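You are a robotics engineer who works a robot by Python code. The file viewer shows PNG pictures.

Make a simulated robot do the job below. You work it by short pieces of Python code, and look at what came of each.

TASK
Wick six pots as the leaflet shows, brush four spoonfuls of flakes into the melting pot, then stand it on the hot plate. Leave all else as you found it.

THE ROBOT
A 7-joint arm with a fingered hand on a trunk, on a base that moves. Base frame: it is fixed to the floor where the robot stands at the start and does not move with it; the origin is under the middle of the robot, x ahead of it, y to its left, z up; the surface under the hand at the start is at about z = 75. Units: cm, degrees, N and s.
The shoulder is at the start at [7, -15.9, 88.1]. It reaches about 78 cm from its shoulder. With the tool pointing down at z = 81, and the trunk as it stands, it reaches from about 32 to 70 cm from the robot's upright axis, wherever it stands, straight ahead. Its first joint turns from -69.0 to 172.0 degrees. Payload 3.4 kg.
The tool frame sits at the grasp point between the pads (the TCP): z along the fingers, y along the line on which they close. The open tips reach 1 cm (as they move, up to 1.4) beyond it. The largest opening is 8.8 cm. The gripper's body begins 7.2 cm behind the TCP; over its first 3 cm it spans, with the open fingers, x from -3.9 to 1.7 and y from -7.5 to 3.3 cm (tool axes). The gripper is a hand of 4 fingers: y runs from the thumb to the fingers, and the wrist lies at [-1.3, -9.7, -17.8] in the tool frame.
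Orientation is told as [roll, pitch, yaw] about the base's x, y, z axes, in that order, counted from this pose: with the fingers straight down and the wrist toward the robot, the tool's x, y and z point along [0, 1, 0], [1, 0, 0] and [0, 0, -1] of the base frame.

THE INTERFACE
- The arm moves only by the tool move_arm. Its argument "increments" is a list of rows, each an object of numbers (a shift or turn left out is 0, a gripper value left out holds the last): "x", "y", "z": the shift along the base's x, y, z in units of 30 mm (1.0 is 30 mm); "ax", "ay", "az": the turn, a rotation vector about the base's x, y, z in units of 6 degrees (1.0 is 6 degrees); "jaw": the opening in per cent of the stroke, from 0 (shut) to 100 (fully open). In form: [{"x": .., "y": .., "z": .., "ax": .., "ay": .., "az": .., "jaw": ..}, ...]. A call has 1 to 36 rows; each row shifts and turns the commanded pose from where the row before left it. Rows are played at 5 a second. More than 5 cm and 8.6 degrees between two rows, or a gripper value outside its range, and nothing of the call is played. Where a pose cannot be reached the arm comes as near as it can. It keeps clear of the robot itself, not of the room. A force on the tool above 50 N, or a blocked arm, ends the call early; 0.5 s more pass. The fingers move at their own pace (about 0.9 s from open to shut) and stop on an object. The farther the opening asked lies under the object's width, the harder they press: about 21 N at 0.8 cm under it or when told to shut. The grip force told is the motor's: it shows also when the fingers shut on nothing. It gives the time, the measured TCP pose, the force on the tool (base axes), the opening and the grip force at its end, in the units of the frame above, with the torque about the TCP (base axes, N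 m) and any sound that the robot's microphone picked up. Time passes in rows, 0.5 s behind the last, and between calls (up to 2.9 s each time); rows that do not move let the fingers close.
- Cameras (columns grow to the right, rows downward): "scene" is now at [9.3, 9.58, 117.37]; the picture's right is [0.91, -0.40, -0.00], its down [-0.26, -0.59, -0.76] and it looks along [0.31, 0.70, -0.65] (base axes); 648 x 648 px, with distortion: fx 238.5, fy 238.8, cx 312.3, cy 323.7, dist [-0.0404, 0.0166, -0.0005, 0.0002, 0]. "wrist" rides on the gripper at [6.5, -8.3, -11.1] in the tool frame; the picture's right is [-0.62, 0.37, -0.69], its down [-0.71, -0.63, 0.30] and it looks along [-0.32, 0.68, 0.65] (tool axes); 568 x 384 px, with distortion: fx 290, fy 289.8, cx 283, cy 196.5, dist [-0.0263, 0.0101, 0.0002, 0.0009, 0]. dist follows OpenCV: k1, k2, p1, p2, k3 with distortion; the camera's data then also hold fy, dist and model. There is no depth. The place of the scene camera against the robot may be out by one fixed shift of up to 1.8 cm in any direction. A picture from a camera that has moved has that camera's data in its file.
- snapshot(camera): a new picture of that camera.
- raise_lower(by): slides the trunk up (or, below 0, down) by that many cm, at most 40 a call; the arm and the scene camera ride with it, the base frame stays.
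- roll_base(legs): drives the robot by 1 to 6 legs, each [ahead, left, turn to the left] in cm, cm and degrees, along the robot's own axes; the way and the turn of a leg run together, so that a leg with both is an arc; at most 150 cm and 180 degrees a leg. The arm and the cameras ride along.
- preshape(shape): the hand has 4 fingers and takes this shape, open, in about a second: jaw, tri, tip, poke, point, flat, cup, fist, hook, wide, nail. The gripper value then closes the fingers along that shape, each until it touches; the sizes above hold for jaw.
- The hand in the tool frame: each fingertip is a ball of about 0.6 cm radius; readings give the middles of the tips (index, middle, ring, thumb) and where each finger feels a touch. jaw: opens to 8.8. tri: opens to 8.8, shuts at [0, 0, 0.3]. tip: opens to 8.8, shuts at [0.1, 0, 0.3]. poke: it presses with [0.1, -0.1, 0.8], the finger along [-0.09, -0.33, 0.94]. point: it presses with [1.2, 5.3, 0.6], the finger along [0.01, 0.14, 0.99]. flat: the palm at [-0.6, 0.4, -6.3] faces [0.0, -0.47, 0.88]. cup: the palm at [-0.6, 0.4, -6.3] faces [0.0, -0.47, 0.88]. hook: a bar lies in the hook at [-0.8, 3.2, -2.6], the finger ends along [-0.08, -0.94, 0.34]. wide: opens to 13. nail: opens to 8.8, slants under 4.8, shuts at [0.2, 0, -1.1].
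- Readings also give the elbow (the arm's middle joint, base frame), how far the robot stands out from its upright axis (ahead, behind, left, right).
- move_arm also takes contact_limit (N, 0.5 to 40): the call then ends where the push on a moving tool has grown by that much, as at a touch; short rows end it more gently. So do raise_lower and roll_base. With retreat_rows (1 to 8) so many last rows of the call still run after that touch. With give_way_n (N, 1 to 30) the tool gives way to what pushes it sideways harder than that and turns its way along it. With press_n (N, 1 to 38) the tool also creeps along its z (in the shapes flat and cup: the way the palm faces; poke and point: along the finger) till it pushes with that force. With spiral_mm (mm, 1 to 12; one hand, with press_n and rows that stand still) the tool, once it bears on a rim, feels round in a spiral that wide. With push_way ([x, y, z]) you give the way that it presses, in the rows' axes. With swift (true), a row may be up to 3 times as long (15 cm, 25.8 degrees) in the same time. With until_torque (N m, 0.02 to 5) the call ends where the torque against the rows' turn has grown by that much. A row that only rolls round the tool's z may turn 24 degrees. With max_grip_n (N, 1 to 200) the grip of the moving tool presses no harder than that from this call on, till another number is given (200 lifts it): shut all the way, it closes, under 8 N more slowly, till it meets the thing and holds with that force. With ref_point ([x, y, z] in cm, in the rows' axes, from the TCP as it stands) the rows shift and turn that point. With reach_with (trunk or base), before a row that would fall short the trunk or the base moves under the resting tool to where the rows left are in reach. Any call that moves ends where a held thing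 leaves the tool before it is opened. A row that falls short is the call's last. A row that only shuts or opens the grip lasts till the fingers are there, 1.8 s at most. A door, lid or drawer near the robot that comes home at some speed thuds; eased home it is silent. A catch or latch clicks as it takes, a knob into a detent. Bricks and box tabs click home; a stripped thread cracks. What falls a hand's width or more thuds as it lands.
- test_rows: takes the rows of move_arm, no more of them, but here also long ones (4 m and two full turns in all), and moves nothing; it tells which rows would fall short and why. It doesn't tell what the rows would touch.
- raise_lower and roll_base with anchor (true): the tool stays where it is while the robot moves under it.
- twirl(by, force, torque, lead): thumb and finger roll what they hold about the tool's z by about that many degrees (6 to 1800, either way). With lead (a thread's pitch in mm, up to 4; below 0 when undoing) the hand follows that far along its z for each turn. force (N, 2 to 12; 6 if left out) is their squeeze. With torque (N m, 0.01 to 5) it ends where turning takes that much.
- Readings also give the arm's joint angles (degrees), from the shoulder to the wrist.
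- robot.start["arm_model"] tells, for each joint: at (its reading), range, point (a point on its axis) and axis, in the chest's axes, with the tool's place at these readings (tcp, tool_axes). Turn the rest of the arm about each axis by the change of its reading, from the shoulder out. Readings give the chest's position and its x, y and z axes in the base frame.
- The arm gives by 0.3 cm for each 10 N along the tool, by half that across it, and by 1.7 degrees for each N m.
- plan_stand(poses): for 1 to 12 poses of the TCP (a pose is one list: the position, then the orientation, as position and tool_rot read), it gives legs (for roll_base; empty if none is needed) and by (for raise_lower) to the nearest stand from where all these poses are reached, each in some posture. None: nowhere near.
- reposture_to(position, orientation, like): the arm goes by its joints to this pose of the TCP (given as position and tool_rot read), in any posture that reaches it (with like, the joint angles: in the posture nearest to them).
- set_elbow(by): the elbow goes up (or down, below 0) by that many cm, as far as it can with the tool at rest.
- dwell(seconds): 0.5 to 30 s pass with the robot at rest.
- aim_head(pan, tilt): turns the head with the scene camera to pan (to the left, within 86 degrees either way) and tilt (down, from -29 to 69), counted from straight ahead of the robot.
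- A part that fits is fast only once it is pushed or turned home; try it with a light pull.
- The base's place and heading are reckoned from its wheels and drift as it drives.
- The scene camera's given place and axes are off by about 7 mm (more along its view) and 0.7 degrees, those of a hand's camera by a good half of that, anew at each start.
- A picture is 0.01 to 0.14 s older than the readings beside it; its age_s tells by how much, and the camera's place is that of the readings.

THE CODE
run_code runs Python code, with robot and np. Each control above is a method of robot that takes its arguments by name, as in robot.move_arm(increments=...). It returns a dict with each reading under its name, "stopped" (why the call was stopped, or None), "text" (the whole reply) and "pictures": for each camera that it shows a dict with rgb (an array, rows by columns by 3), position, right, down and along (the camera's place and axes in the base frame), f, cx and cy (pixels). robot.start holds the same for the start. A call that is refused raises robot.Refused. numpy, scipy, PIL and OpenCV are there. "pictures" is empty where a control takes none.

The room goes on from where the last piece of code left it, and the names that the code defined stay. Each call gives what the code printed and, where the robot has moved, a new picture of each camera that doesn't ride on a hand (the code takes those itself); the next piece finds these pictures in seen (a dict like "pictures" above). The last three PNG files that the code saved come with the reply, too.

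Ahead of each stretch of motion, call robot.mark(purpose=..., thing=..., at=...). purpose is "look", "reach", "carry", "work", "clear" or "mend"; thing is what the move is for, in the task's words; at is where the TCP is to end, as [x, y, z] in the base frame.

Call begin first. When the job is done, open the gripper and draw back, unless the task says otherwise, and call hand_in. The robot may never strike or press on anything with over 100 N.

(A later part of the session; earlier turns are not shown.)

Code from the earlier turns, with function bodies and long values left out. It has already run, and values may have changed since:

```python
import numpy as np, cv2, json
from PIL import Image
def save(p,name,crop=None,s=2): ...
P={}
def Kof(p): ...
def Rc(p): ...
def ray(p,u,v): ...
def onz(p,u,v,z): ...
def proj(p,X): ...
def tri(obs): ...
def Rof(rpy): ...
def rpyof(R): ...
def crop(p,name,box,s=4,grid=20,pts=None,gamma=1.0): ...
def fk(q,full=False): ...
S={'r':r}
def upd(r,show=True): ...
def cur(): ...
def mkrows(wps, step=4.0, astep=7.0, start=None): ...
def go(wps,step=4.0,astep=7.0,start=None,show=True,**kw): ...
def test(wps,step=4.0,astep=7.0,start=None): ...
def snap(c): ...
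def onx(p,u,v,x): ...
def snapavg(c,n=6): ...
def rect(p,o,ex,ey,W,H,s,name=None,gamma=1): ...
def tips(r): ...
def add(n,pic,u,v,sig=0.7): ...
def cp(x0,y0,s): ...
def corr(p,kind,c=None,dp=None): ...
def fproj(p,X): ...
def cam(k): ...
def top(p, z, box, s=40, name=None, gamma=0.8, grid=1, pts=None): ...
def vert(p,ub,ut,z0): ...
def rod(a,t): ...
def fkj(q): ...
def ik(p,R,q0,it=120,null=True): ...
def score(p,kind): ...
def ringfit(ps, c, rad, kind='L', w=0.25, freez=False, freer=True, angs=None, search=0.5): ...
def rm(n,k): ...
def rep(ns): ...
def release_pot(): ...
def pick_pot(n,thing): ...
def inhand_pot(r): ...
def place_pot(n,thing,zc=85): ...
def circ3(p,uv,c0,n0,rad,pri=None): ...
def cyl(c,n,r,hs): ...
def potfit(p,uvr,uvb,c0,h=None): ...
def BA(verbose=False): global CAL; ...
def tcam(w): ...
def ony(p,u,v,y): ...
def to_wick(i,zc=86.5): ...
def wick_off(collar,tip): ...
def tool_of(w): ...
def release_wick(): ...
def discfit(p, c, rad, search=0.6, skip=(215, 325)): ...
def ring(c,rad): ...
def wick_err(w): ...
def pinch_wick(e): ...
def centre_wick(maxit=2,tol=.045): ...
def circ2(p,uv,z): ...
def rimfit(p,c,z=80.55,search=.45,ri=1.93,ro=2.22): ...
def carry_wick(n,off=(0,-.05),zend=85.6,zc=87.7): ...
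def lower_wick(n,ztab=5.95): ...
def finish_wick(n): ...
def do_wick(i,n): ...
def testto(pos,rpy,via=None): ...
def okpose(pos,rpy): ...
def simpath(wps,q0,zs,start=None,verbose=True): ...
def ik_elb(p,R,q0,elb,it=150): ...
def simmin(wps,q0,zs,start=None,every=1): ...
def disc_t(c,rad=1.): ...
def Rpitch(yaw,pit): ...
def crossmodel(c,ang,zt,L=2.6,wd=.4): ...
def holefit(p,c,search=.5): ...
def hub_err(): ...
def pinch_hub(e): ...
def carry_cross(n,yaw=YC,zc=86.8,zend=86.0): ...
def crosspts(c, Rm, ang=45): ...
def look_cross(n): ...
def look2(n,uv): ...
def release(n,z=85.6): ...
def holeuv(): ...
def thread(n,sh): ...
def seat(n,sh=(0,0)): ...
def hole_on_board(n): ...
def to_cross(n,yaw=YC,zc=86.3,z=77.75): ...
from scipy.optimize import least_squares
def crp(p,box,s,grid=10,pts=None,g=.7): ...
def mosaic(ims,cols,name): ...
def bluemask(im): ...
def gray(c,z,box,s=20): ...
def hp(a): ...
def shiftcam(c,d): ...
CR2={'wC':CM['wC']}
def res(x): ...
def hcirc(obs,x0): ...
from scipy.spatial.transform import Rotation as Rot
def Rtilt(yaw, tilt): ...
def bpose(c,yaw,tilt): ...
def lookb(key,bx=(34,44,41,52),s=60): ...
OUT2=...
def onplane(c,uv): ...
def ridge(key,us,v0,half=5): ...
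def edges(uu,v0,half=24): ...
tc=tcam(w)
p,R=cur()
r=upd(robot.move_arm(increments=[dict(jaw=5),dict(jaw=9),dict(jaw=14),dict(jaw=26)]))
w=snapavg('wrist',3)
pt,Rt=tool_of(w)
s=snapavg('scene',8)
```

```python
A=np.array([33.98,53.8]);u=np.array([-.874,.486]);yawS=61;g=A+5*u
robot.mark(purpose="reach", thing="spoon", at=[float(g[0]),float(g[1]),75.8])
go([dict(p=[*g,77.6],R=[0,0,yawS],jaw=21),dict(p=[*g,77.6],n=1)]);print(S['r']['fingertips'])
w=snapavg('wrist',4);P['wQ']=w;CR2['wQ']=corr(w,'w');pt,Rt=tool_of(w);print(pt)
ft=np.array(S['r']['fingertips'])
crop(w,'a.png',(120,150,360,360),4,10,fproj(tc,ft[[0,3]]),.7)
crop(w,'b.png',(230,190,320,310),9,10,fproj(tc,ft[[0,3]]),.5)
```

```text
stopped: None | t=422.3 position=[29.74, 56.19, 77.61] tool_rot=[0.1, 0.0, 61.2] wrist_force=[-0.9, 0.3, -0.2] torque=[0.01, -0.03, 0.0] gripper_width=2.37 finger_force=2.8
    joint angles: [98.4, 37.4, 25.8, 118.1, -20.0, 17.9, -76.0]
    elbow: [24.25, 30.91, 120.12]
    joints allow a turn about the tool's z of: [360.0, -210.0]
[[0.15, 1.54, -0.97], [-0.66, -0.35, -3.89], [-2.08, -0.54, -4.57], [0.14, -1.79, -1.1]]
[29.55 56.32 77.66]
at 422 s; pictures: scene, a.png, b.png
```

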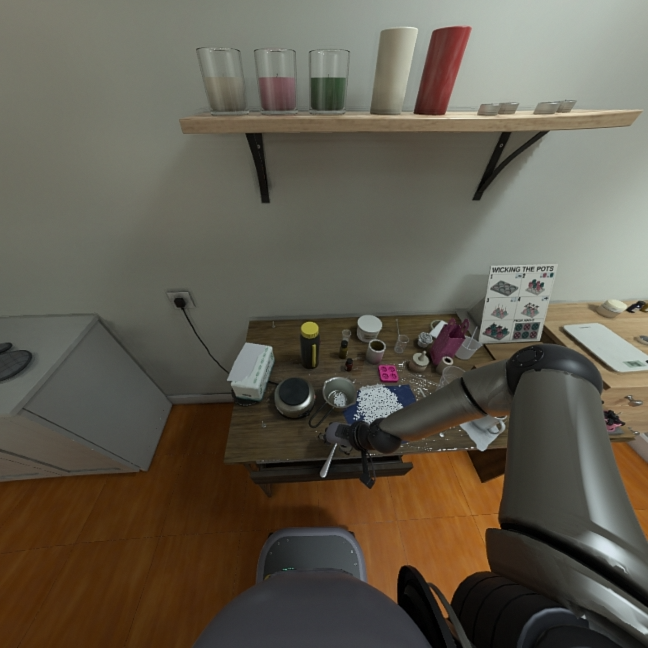

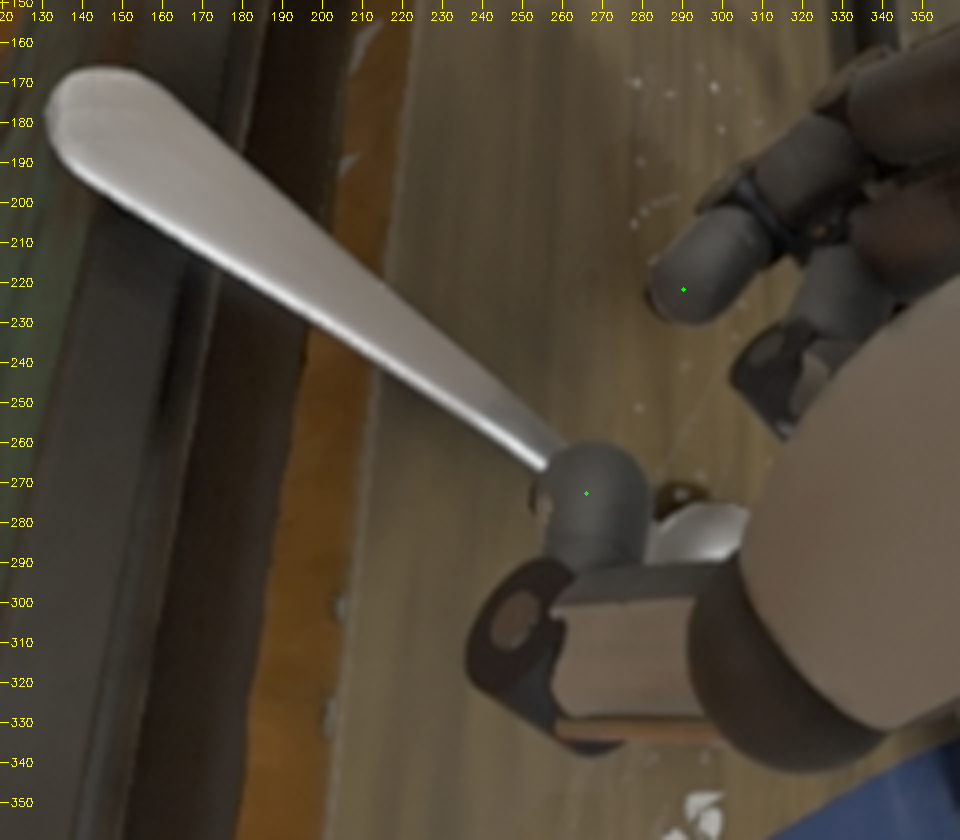

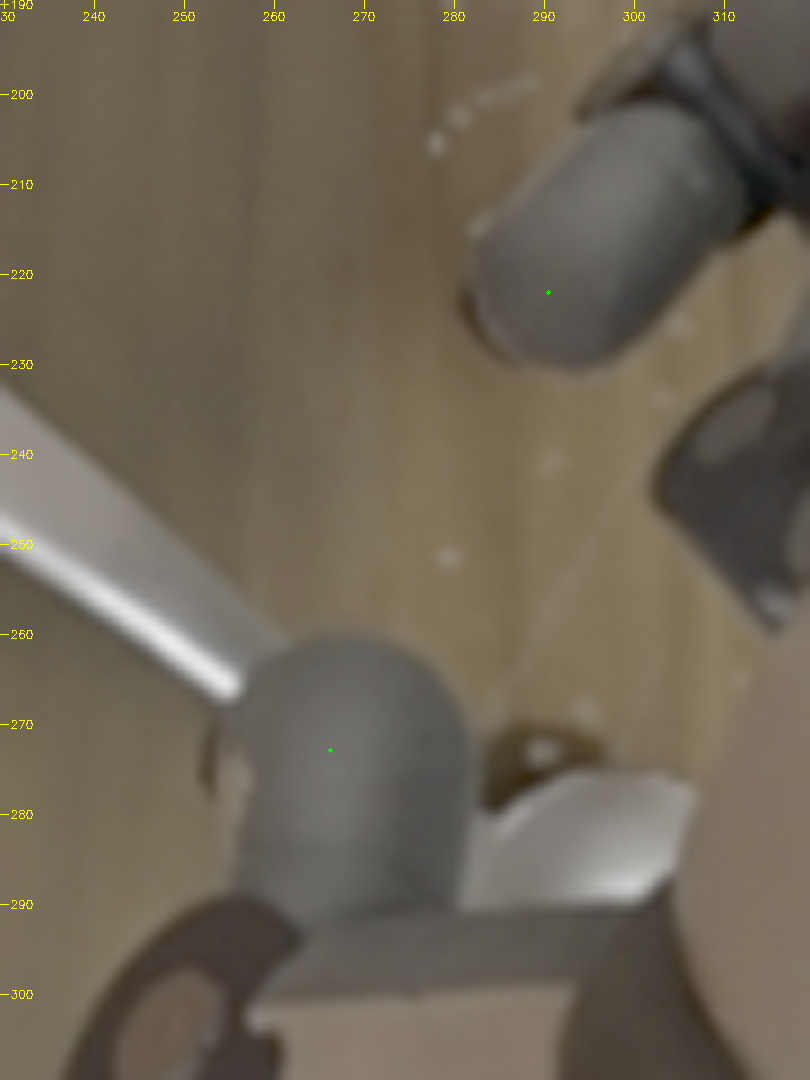

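```python
w=snapavg('wrist',8);P['wQ']=w;CR2['wQ']=corr(w,'w');tc=tcam(w)
print('thumb tip',onx(tc,268.5,273,.14),'joint',onx(tc,247.5,303,.9),'index tip',onx(tc,292,220,.15),'joint',onx(tc,299,197,.8))
print('nail px thumb',[np.round(onx(tc,252,275,x),2) for x in (-.2,.14,.45)],'index',[np.round(onx(tc,281,224,x),2) for x in (-.2,.15,.45)])
print(robot.start['arm_model'])
# handle centre line by wP / wQ / head
def lat(c,uv,zs=(74,74.5,75,75.5,76)):
    return [np.round([(onz(c,*uv,z)[:2]-A)@u,(onz(c,*uv,z)[:2]-A)@np.array([u[1],-u[0]])],2) for z in zs]
crop(w,'a.png',(120,155,270,280),8,10,None,.7);crop(P['wP'],'b.png',(85,205,300,295),6,10,None,.7)
```

```text
thumb tip [ 0.14 -1.82 -1.27] joint [ 0.9  -3.91 -2.12] index tip [ 0.15  1.67 -1.02] joint [ 0.8   2.55 -1.66]
nail px thumb [array([-0.2 , -1.39,  0.56]), array([ 0.14, -1.74, -0.05]), array([ 0.45, -2.07, -0.61])] index [array([-0.2 ,  2.22,  0.44]), array([ 0.15,  1.66, -0.19]), array([ 0.45,  1.18, -0.72])]
{'at': [132.89, -15.92, 83.09, 35.67, 100.22, 89.68, -128.75], 'range': [[-66.0, 170.0], [-23.0, 147.0], [-147.0, 147.0], [2.0, 144.0], [-164.0, 164.0], [-115.0, 115.0], [-172.0, 172.0]], 'point': [[6.94, -9.21, 0.03], [6.94, -15.87, 0.03], [12.85, -13.57, 5.53], [26.3, -5.47, 17.57], [32.46, 0.06, 22.78], [42.46, 15.56, 30.19], [45.78, 15.55, 25.79]], 'axis': [[0.0, -1.0, 0.0001], [0.6811, 0.0, -0.7322], [0.7041, 0.2744, 0.655], [-0.7003, 0.1157, 0.7044], [0.5035, 0.7796, 0.3725], [-0.6223, 0.6263, -0.4696], [0.6022, -0.0002, -0.7984]], 'slides': [False, False, False, False, False, False, False], 'tcp': [52.16, 16.81, 12.41], 'tool_axes': [[0.0005, 1.0, 0.0001], [1.0, -0.0005, 0.0005], [0.0005, 0.0001, -1.0]]}
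at 422 s; pictures: a.png, b.png
```

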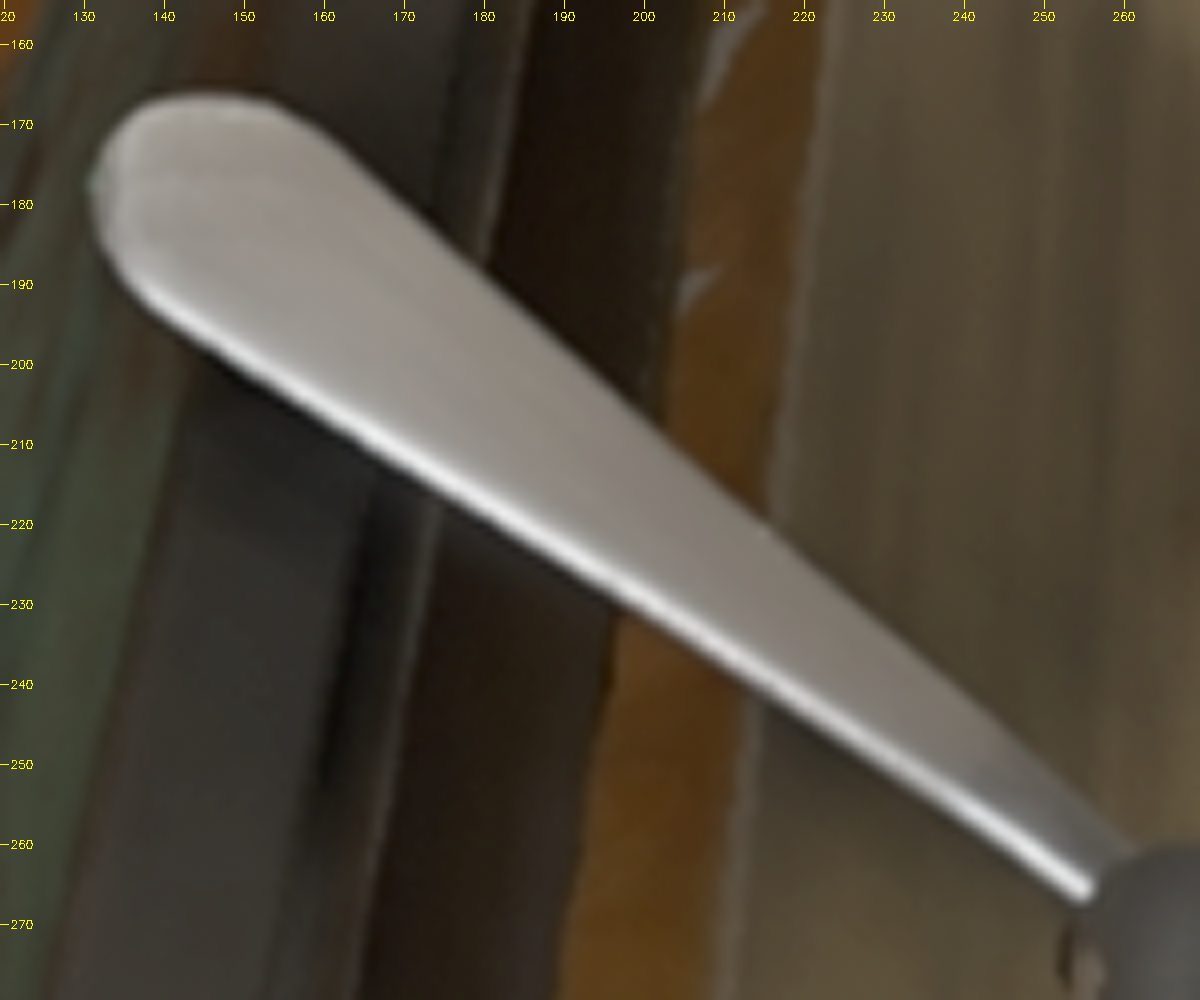

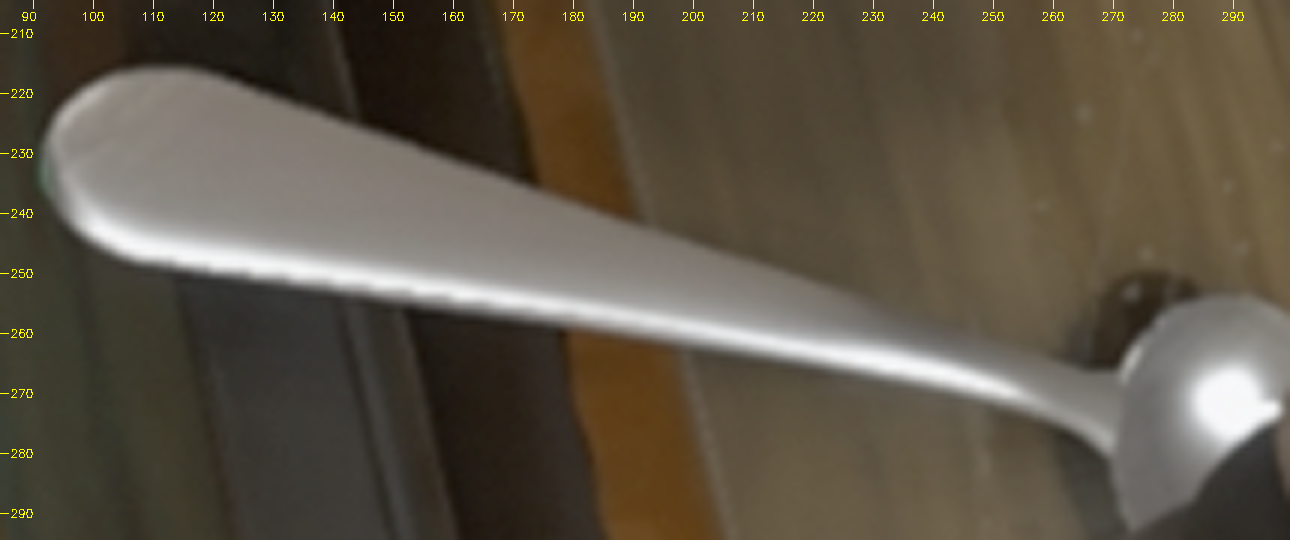

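```python
LN={'wQ':[(146,180),(190,212),(220,234)],'wP':[(111,232),(160,243.3),(200,253.3)]}
hs=[proj(CR2['sP'],np.array([*q,75.5]))[0] for q in [(23.85,59.42),(26.0,58.25),(28.5,56.95)]]
LN['sP']=[tuple(h) for h in hs]
def linefit(LN,x0,wts={}):
    # line through (lat,z) at s=7 and s=11 in the frame A,u
    v=np.array([u[1],-u[0]])
    def pts(x): return np.array([*(A+7*u+x[0]*v),x[1]]),np.array([*(A+11*u+x[2]*v),x[3]])
    def res(x):
        a,b=pts(x);out=[]
        for k,L in LN.items():
            for uv in L:
                o,d=ray(CR2[k],*uv);n=np.cross(d,b-a);n/=np.linalg.norm(n);out.append((a-o)@n*wts.get(k,1))
        return out
    f=least_squares(res,x0);return pts(f.x),f.x,np.round(f.fun,2)
print(linefit(LN,[0,75.2,0,74.2],{'sP':.6}))
print('end',tri([(CR2['wQ'],146,180),(CR2['wP'],111,232),(CR2['sP'],*hs[0])]))
print('edge',tri([(CR2['wQ'],215,230.5),(CR2['wP'],195,252)]),onz(CR2['wQ'],215,230.5,75.15),onz(CR2['wP'],195,252,75.15))
for k,(a,b) in {'wP':((140,225),(140,252.5)),'wQ':((180,188),(180,220))}.items():
    X=onz(CR2[k],*a,74.5);Y=onz(CR2[k],*b,74.5);print(k,(X[:2]-A)@u,(Y[:2]-A)@u,(X-Y)[:2]@np.array([u[1],-u[0]]))
```

```text
((array([27.85, 57.18, 75.51]), array([24.35, 59.12, 74.37])), array([-0.02, 75.51, -0.03, 74.37]), array([-0.02, -0.04, -0.03,  0.06,  0.05,  0.08, -0.06, -0.04, -0.06]))
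end (array([24.  , 59.32, 74.32]), [array([2.4, 1.6]), array([-1. , -1.8]), array([0.2, 0.4])])
edge (array([27.41, 57.19, 75.83]), [array([0.2, 0. ]), array([-0.2,  0.1])]) [27.78 57.46 75.15] [27.81 57.24 75.15]
wP 10.182679956780305 9.7265448501087 1.387980863669287
wQ 10.065972431626749 8.888789805197447 1.3938831906152442
at 422 s; pictures: none, as the robot has not moved
```

```python
ims=[crp(P['s2'],(85,435,145,480),10,10,None,.5),crp(P['s0'],(310,365,370,415),10,10,None,.5),crp(P['sA'],(155,470,215,510),10,10,None,.5),crp(P['sB'],(290,455,350,495),10,10,None,.5),crp(P['sC'],(370,445,430,485),10,10,None,.5),crp(P['wP'],(40,140,240,330),3,20,None,.5)]
mosaic(ims,2,'a.png')
```

```text
at 422 s; pictures: a.png
```

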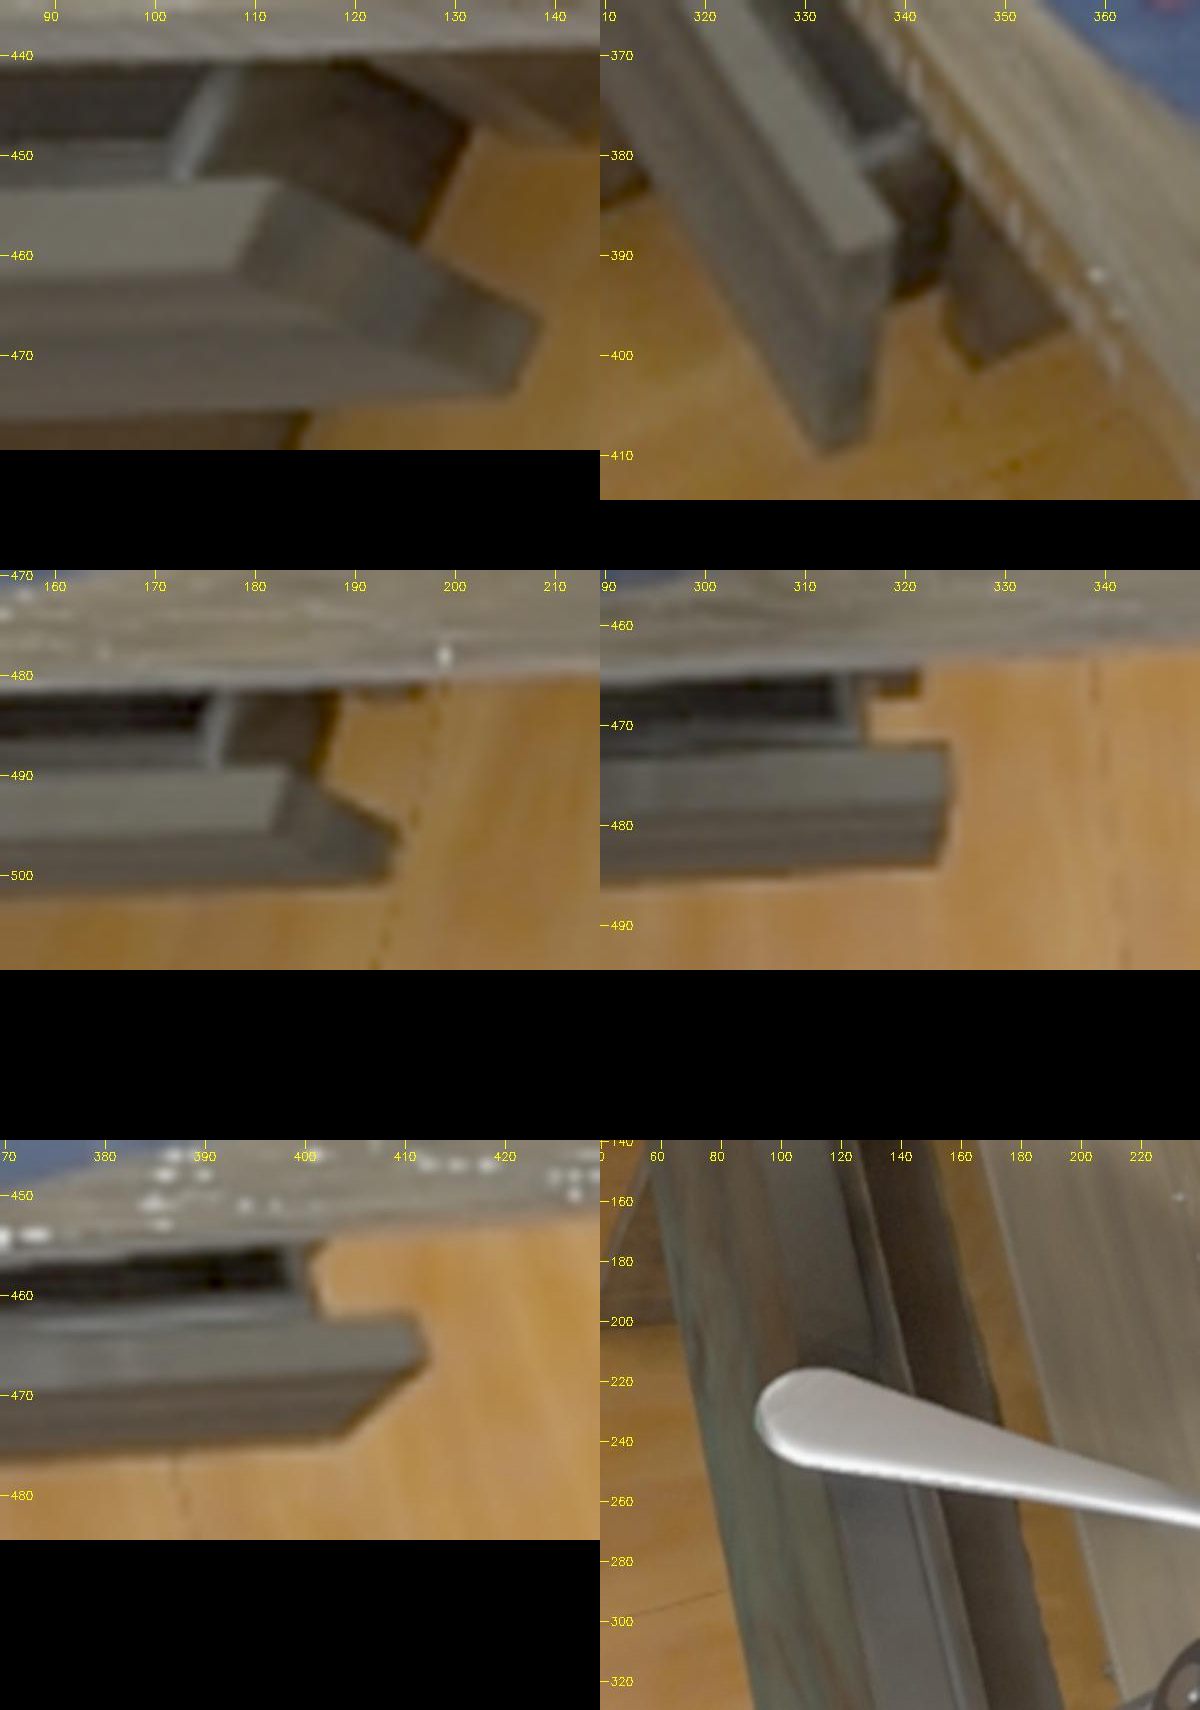

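```python
print(tri([(CR2['s2'],112.3,452.3),(CR2['s0'],339.2,387.7),(CR2['sA'],183.2,489),(CR2['sB'],324.3,471.8),(CR2['sC'],410.8,462)]))
print(tri([(CR2['s2'],108.5,460.7),(CR2['s0'],333.8,390),(CR2['sA'],181.7,494.7),(CR2['sB'],324.7,477.3),(CR2['sC'],412.5,466.7)]))
print(tri([(CR2['s2'],135.5,474),(CR2['s0'],332,410.3),(CR2['sA'],193.3,500.7),(CR2['sB'],323.3,484),(CR2['sC'],404,474.3)]))
```

```text
(array([26.74, 34.  , 71.84]), [array([0.3, 0.3]), array([-0.2, -0.2]), array([-0.1,  0.4]), array([-0.1, -0.4]), array([ 0.1, -0.3])])
(array([25.45, 33.94, 71.83]), [array([0. , 0.3]), array([ 0.2, -0.2]), array([-0.1,  0.6]), array([-0. , -0.5]), array([-0.,  0.])])
(array([25.43, 33.96, 63.24]), [array([ 0.2, -0.1]), array([-0.3, -0.1]), array([-0. ,  0.1]), array([ 0.2, -0.3]), array([-0.1,  0.1])])
at 422 s; pictures: none, as the robot has not moved
```

```python
ims=[crp(P['wL'],(260,300,320,350),10,10,None,.6),crp(P['wM'],(290,305,350,355),10,10,None,.6),crp(P['wP'],(260,245,320,305),10,10,None,.6),crp(P['wQ'],(270,260,330,320),10,10,None,.6)]
mosaic(ims,2,'a.png')
```

```text
at 422 s; pictures: a.png
```

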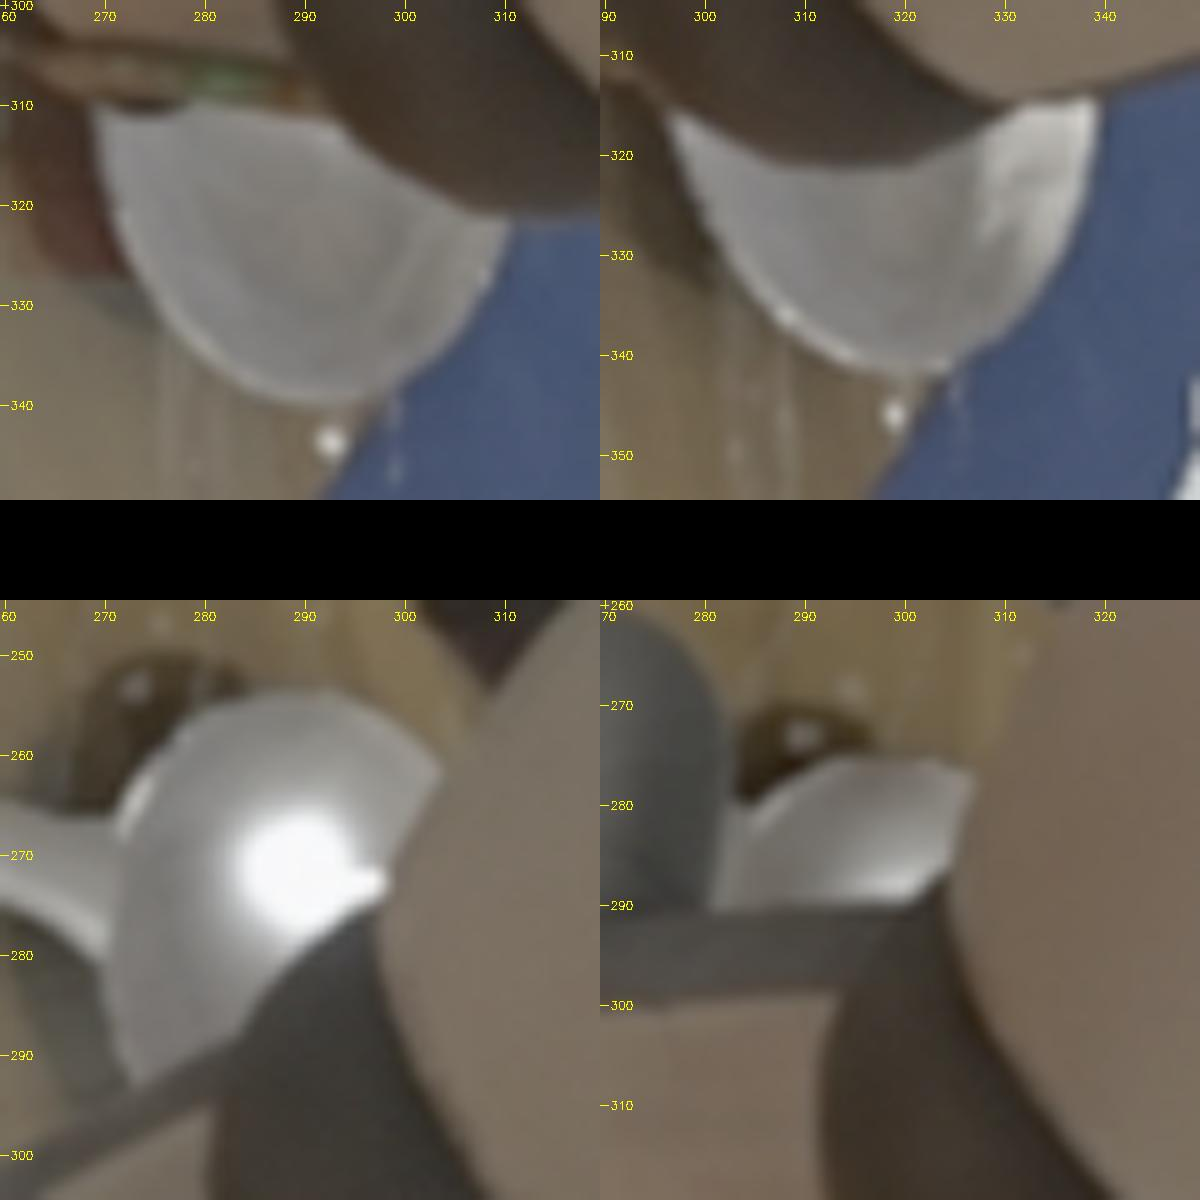

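```python
def bowlfit(O,x0,r=None):
    def res(x):
        c=x[:3];n=np.array([x[3],x[4],1]);n/=np.linalg.norm(n);out=[]
        for k,L in O.items():
            for uv in L:
                o,d=ray(CR2[k],*uv);X=o+d*((c-o)@n)/(d@n)-c;out.append(np.linalg.norm(X)-(r or x[5]))
        return out
    f=least_squares(res,x0);return np.round(f.x,3),np.std(f.fun)
O1={'wJ':OUT2['wJ'],'wL':[(269,311),(270.8,322),(276,332),(283,338.2),(291,340),(300,337.3),(307,330),(310.6,322)],'wM':[(296.2,316),(300,327),(307,336),(313,340.6),(321,342.2),(330,337),(336.5,328),(339.4,315)]}
print(bowlfit(O1,[32.6,52.4,75.9,0,0,1.77]),bowlfit(O1,[32.6,52.4,75.9,0,0],1.77))
O2={'wP':[(273,293),(269.8,282),(271,267),(275,260),(281,255.3),(290,253.3),(298,256),(303.5,261)],'wQ':[(280.6,290),(285,281),(293,275.7),(300,275.2),(306.5,277)]}
print(bowlfit(O2,[34,53.8,75.9,0,0],1.77),bowlfit({'wP':O2['wP']},[34,53.8,75.9,0,0],1.77))
```

```text
(array([32.58, 52.34, 75.89, -0.1 ,  0.01,  1.76]), np.float64(0.03981486148106333)) (array([32.58, 52.35, 75.9 , -0.1 , -0.  ]), np.float64(0.04011290415903998))
(array([33.11, 53.92, 76.77, -0.1 ,  0.08]), np.float64(0.012707354943541999)) (array([34.02, 53.87, 75.83, -0.16,  0.03]), np.float64(0.008517810758061762))
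at 422 s; pictures: none, as the robot has not moved
```

```python
def Rsp(yaw,tilt,roll=0):
    R=Rtilt(yaw,tilt);return R@Rot.from_rotvec([-np.radians(roll),0,0]).as_matrix()
Rg=Rsp(61,16,3);print(np.round(Rg,2))
G=np.array([*(A+9.7*u),74.55]);Tg=G-Rg@np.array([0,0,.3]);print(Tg)
robot.mark(purpose="reach", thing="spoon", at=[float(x) for x in Tg])
go([dict(p=list(Tg-3.0*Rg[:,2]),R=Rg,step=2.5)],show=False)
upd(robot.preshape(shape='tri'),False)
go([dict(p=list(Tg-2.2*Rg[:,2]),jaw=32),dict(p=list(Tg-1.5*Rg[:,2]),n=2)]);print(S['r']['fingertips'])
w=snapavg('wrist',4);P['wR']=w;CR2['wR']=corr(w,'w');pt,Rt=tool_of(w);print(pt)
crop(w,'a.png',(170,180,380,384),5,10,fproj(tc,np.array([[x,0,1.8] for x in range(-4,3)])),.7)
```

```text
[[-0.84  0.47  0.27]
 [ 0.47  0.88 -0.09]
 [-0.28  0.05 -0.96]]
[25.42 58.54 74.84]
stopped: None | t=425.7 position=[24.96, 58.69, 76.37] tool_rot=[-16.4, -2.6, 61.5] wrist_force=[0.6, 0.5, -0.5] torque=[-0.02, 0.01, 0.01] gripper_width=3.18 finger_force=0.0
    joint angles: [88.1, 28.9, 24.6, 128.2, -21.3, 54.1, -85.2]
    elbow: [25.94, 34.8, 115.64]
    joints allow a turn about the tool's z of: [90.0, -280.0]
[[0.8, 2.11, 0.29], [-0.73, 2.13, 0.27], [-2.08, -0.54, -4.57], [0.03, -2.21, 0.21]]
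[24.8  58.79 76.28]
at 426 s; pictures: scene, a.png
```

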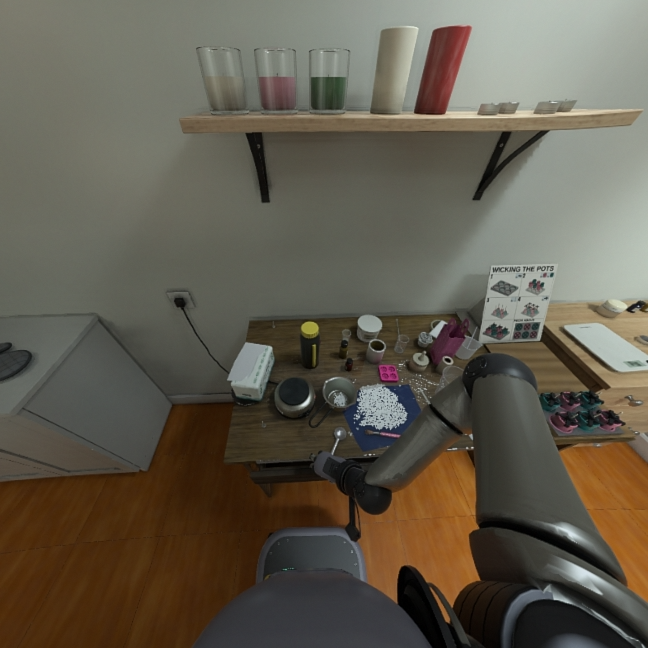

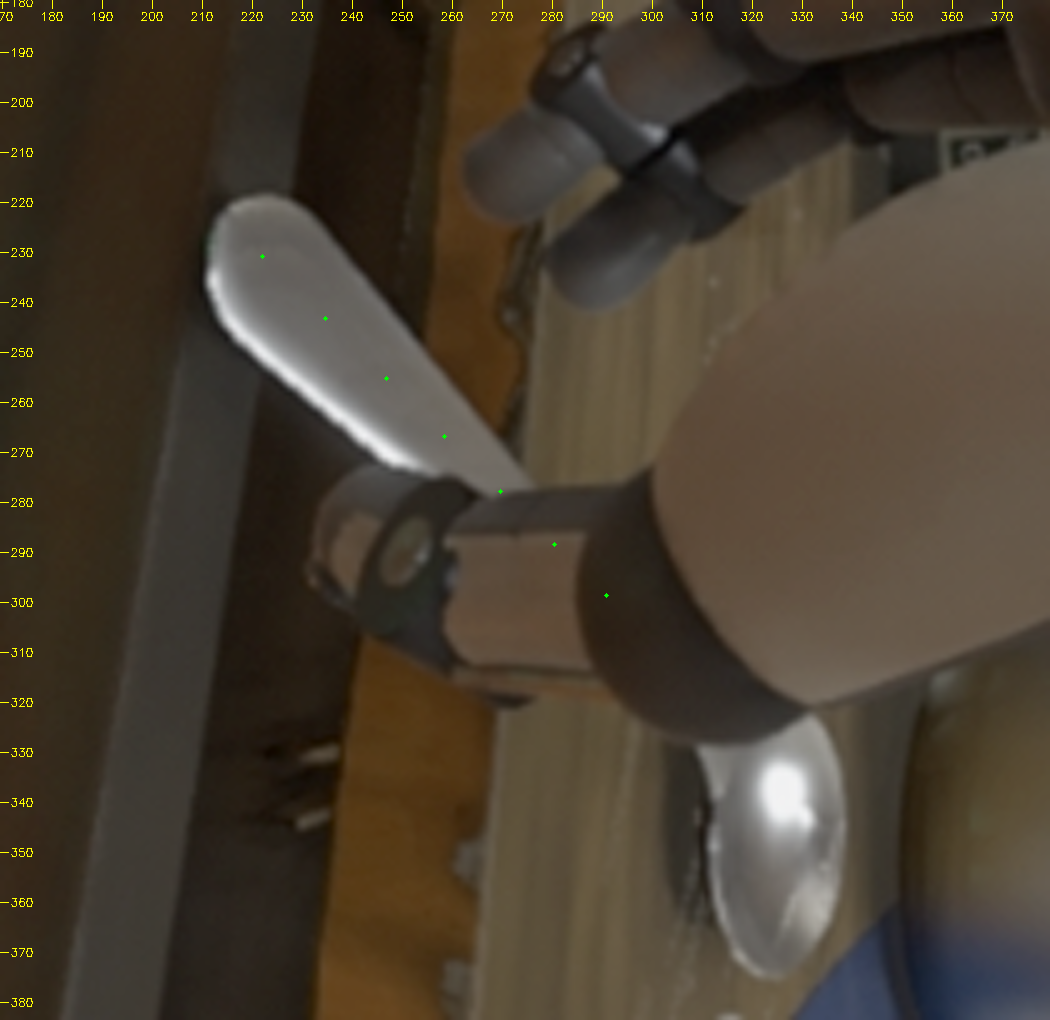

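```python
LN['wR']=[(225,235.5),(240,249.2),(252,261)]
print(linefit(LN,[0,75.2,0,74.2],{'sP':.6}))
print(linefit({k:LN[k] for k in ['wR','wP']},[0,75.2,0,74.2]))
print(linefit({k:LN[k] for k in ['wR','sP']},[0,75.2,0,74.2]))
O2['wR']=[(311.3,345),(313,360),(318,372),(324,375.3),(331,369),(336.5,357),(338.7,342),(337,330),(332,323)]
print(bowlfit(O2,[34,53.8,75.9,0,0],1.77))
s=snapavg('scene',8);P['sR']=s;CR2['sR']=shiftcam(corr(s,'s'),[.1,.1])
top(CR2['sR'],75.85,(21,37,48,63),50,'b.png',.7,grid=1)
```

```text
((array([27.85, 57.19, 75.49]), array([24.38, 59.17, 74.16])), array([-0.02, 75.49,  0.03, 74.16]), array([-0.09, -0.07, -0.04,  0.05,  0.04,  0.08, -0.03, -0.03, -0.06,  0.04,  0.02,  0.04]))
((array([27.8 , 57.09, 75.62]), array([24.35, 59.13, 74.18])), array([-0.13, 75.62, -0.02, 74.18]), array([ 0.01, -0.01,  0.01,  0.01, -0.02,  0.01]))
((array([27.9 , 57.27, 75.31]), array([24.41, 59.22, 74.02])), array([ 0.08, 75.31,  0.08, 74.02]), array([ 0.01, -0.01,  0.01, -0.01,  0.02, -0.01]))
(array([33.9 , 54.01, 75.84, -0.14, -0.08]), np.float64(0.08056800469840239))
at 426 s; pictures: b.png
```

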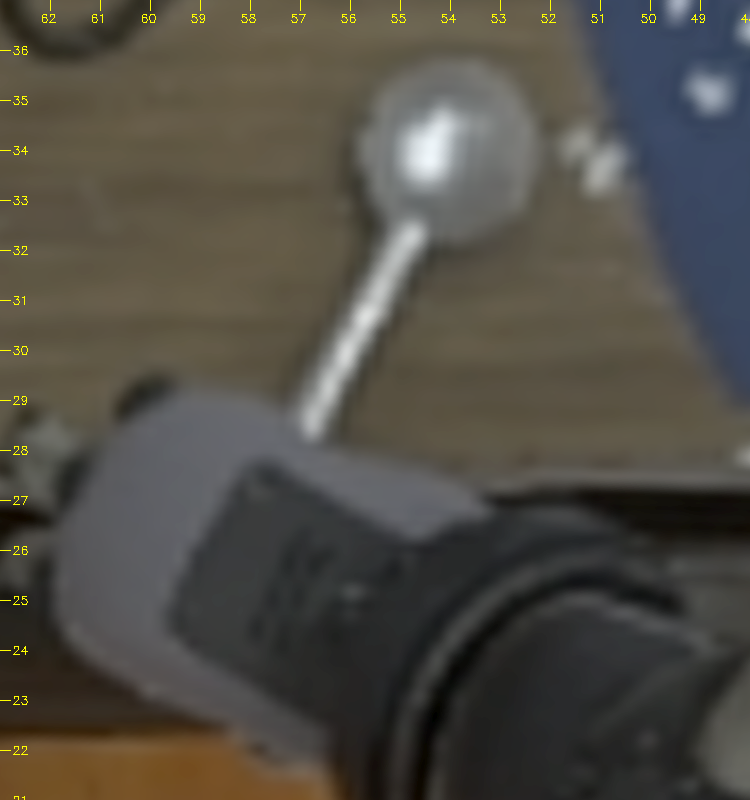

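```python
Rg=Rsp(61,18,7);Tg=G-Rg@np.array([0,0,.3])
go([dict(p=list(Tg),R=Rg,step=.5)],contact_limit=6)
w=snapavg('wrist',3);P['wS']=w;pt,Rt=tool_of(w);print(pt,Tg)
a=crp(w,(190,180,380,384),4,10,fproj(tc,np.array([[x,0,.3] for x in range(-4,3)])),.7)
Image.fromarray(a).save('a.png')
```

```text
stopped: None | t=427.0 position=[25.31, 58.69, 74.81] tool_rot=[-17.7, -6.8, 63.1] wrist_force=[-0.8, -0.6, 0.3] torque=[0.0, 0.02, 0.02] gripper_width=2.97 finger_force=0.0
    joint angles: [83.4, 30.6, 24.3, 123.8, -31.3, 54.2, -82.1]
    elbow: [25.28, 33.94, 113.77]
    joints allow a turn about the tool's z of: [180.0, -280.0]
[25.15 58.7  74.84] [25.4  58.53 74.83]
at 427 s; pictures: scene, a.png
```

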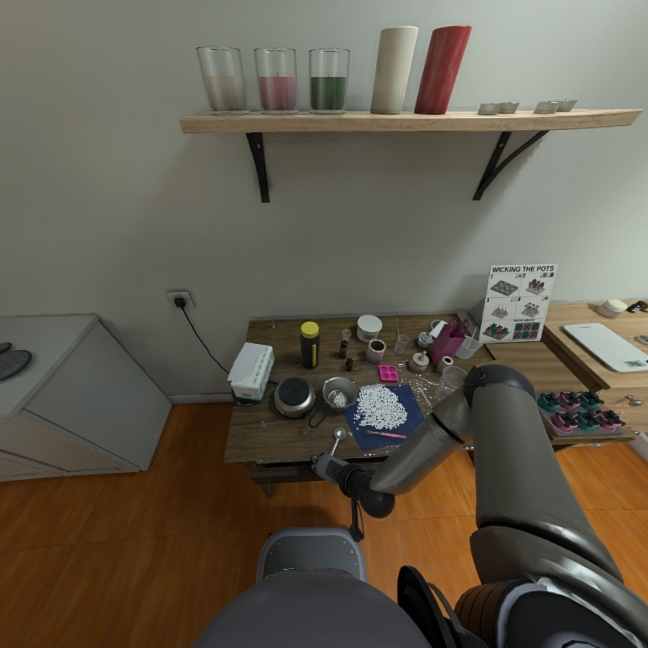

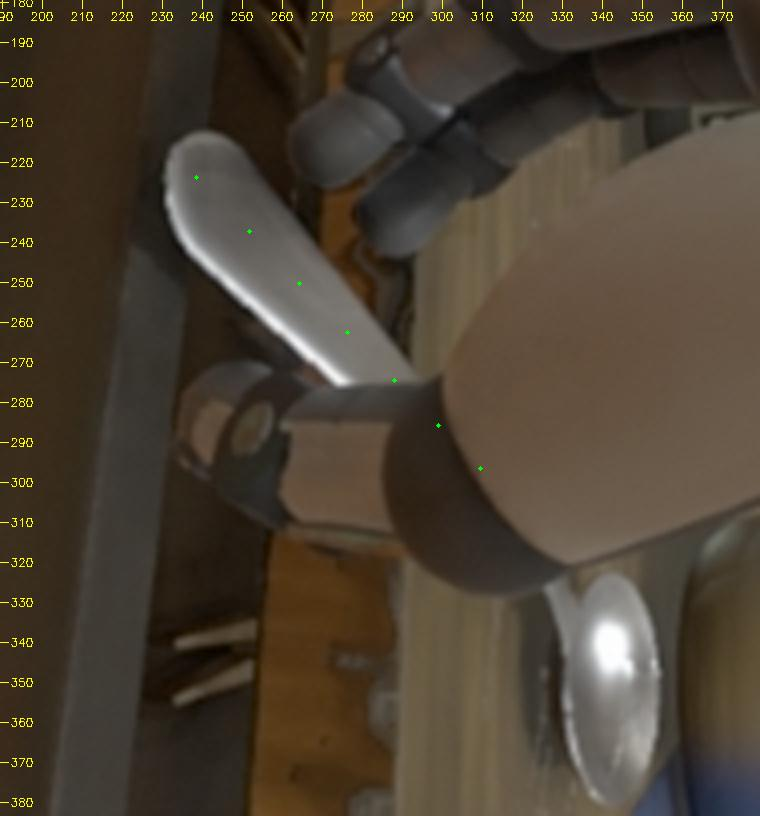

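```python
r=upd(robot.move_arm(increments=[dict(jaw=0),dict(),dict()],max_grip_n=3));print(r['fingertips'])
w=snapavg('wrist',3);P['wT']=w;CR2['wT']=corr(w,'w');pt,Rt=tool_of(w);print(pt)
b=crp(w,(190,180,380,384),4,10,fproj(tc,np.array([[x,0,.3] for x in range(-4,3)])),.7)
mosaic([a,b],2,'a.png')
```

```text
stopped: None | t=429.2 position=[25.3, 58.7, 74.82] tool_rot=[-17.7, -6.8, 63.2] wrist_force=[-0.5, 0.5, 0.3] torque=[0.05, 0.01, 0.03] gripper_width=0.65 finger_force=2.7
    mean force: [-0.25, 0.03, 0.17]
    joint angles: [83.4, 30.6, 24.3, 123.8, -31.4, 54.2, -82.1]
    elbow: [25.28, 33.94, 113.77]
    joints allow a turn about the tool's z of: [180.0, -280.0]
[[0.6, 0.74, 0.24], [-0.84, 0.63, 0.28], [-2.06, -0.57, -5.11], [0.0, -0.82, 0.2]]
[25.15 58.72 74.84]
at 429 s; pictures: scene, a.png
```

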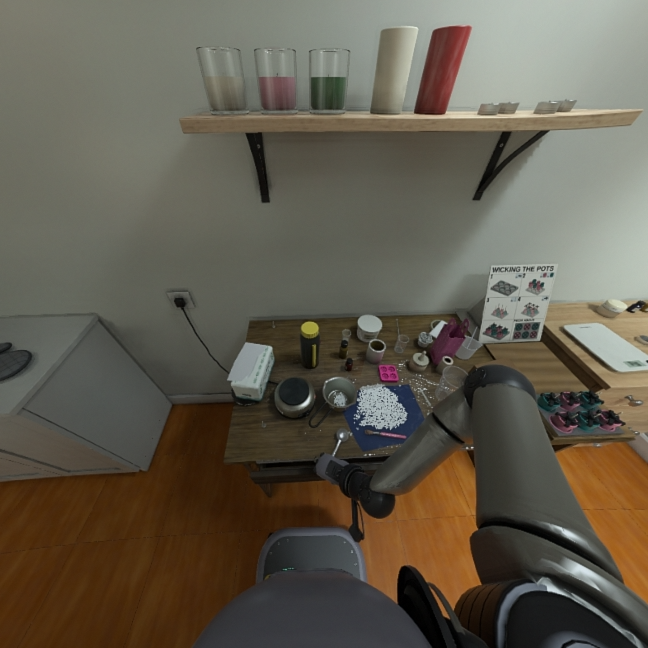

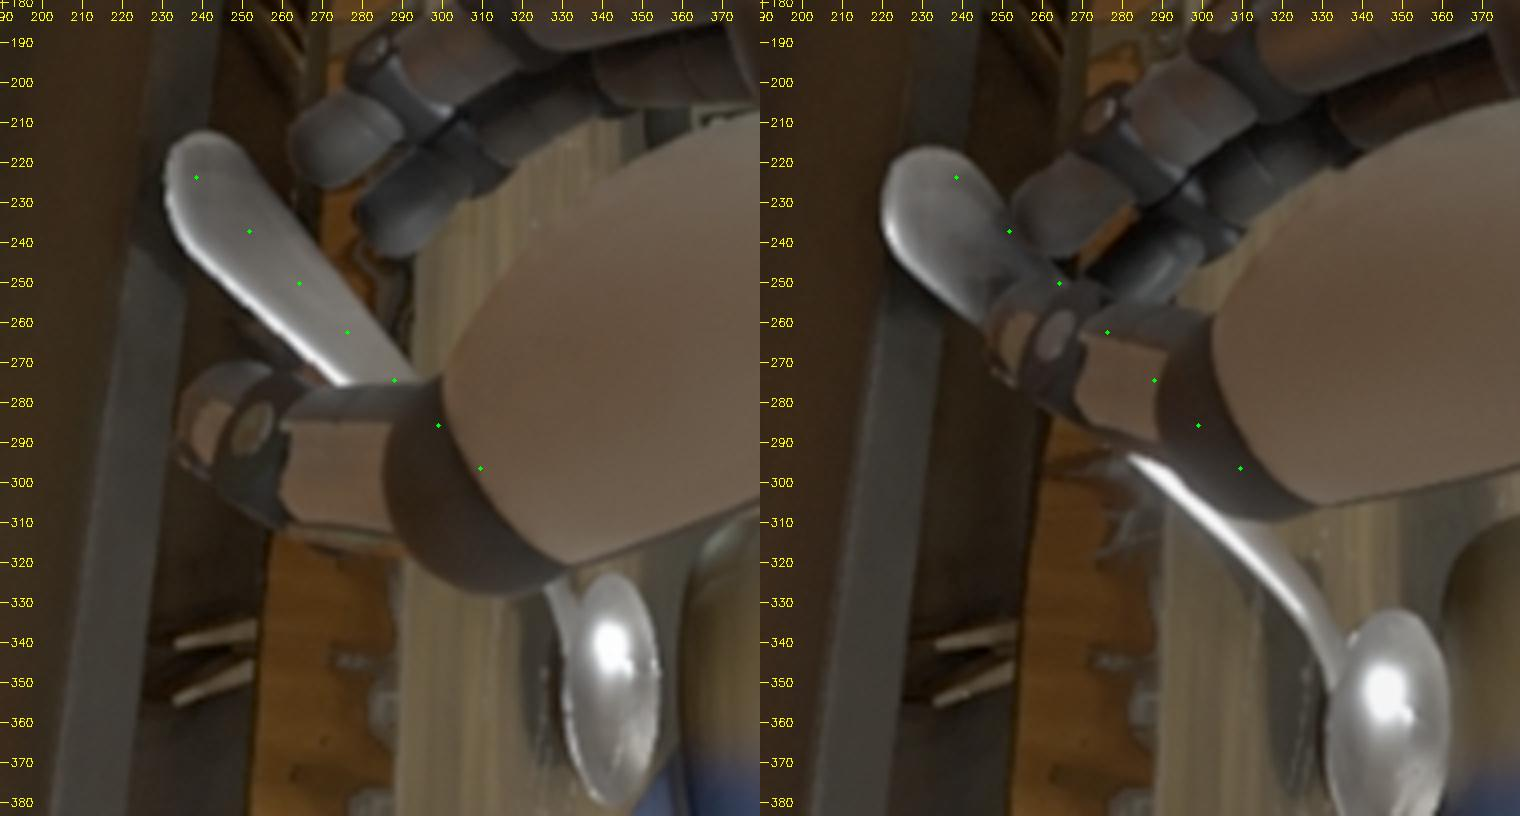

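```python
w=snapavg('wrist',4);P['wU']=w;CR2['wU']=corr(w,'w');CR2['wS']=corr(P['wS'],'w')
s=snapavg('scene',8);P['sU']=s;CR2['sU']=shiftcam(corr(s,'s'),[.1,.1])
mosaic([crp(w,(200,200,380,384),5,10,None,.7),top(CR2['sU'],75.85,(21,37,48,63),50,None,.7,grid=1)],2,'a.png')
OS={'wS':[(330.3,355),(332,337),(336,326),(342,322.5),(349,327),(353.5,340),(354.7,352),(352,367),(347,378),(342,380.7),(335,374)]}
print(bowlfit(OS,[34,53.8,75.9,0,0],1.77))
OU={'wU':[(331,365),(333.5,345),(340,334),(348,331.5),(357,338),(361.7,358),(359,378),(336,382)]}
print(bowlfit(OU,[34,53.8,75.9,0,0],1.77))
```

```text
(array([34.37, 54.09, 75.88, -0.18, -0.03]), np.float64(0.027159232583724394))
(array([34.64, 53.56, 76.08, -0.35, -0.04]), np.float64(0.01977017191478783))
at 429 s; pictures: a.png
```

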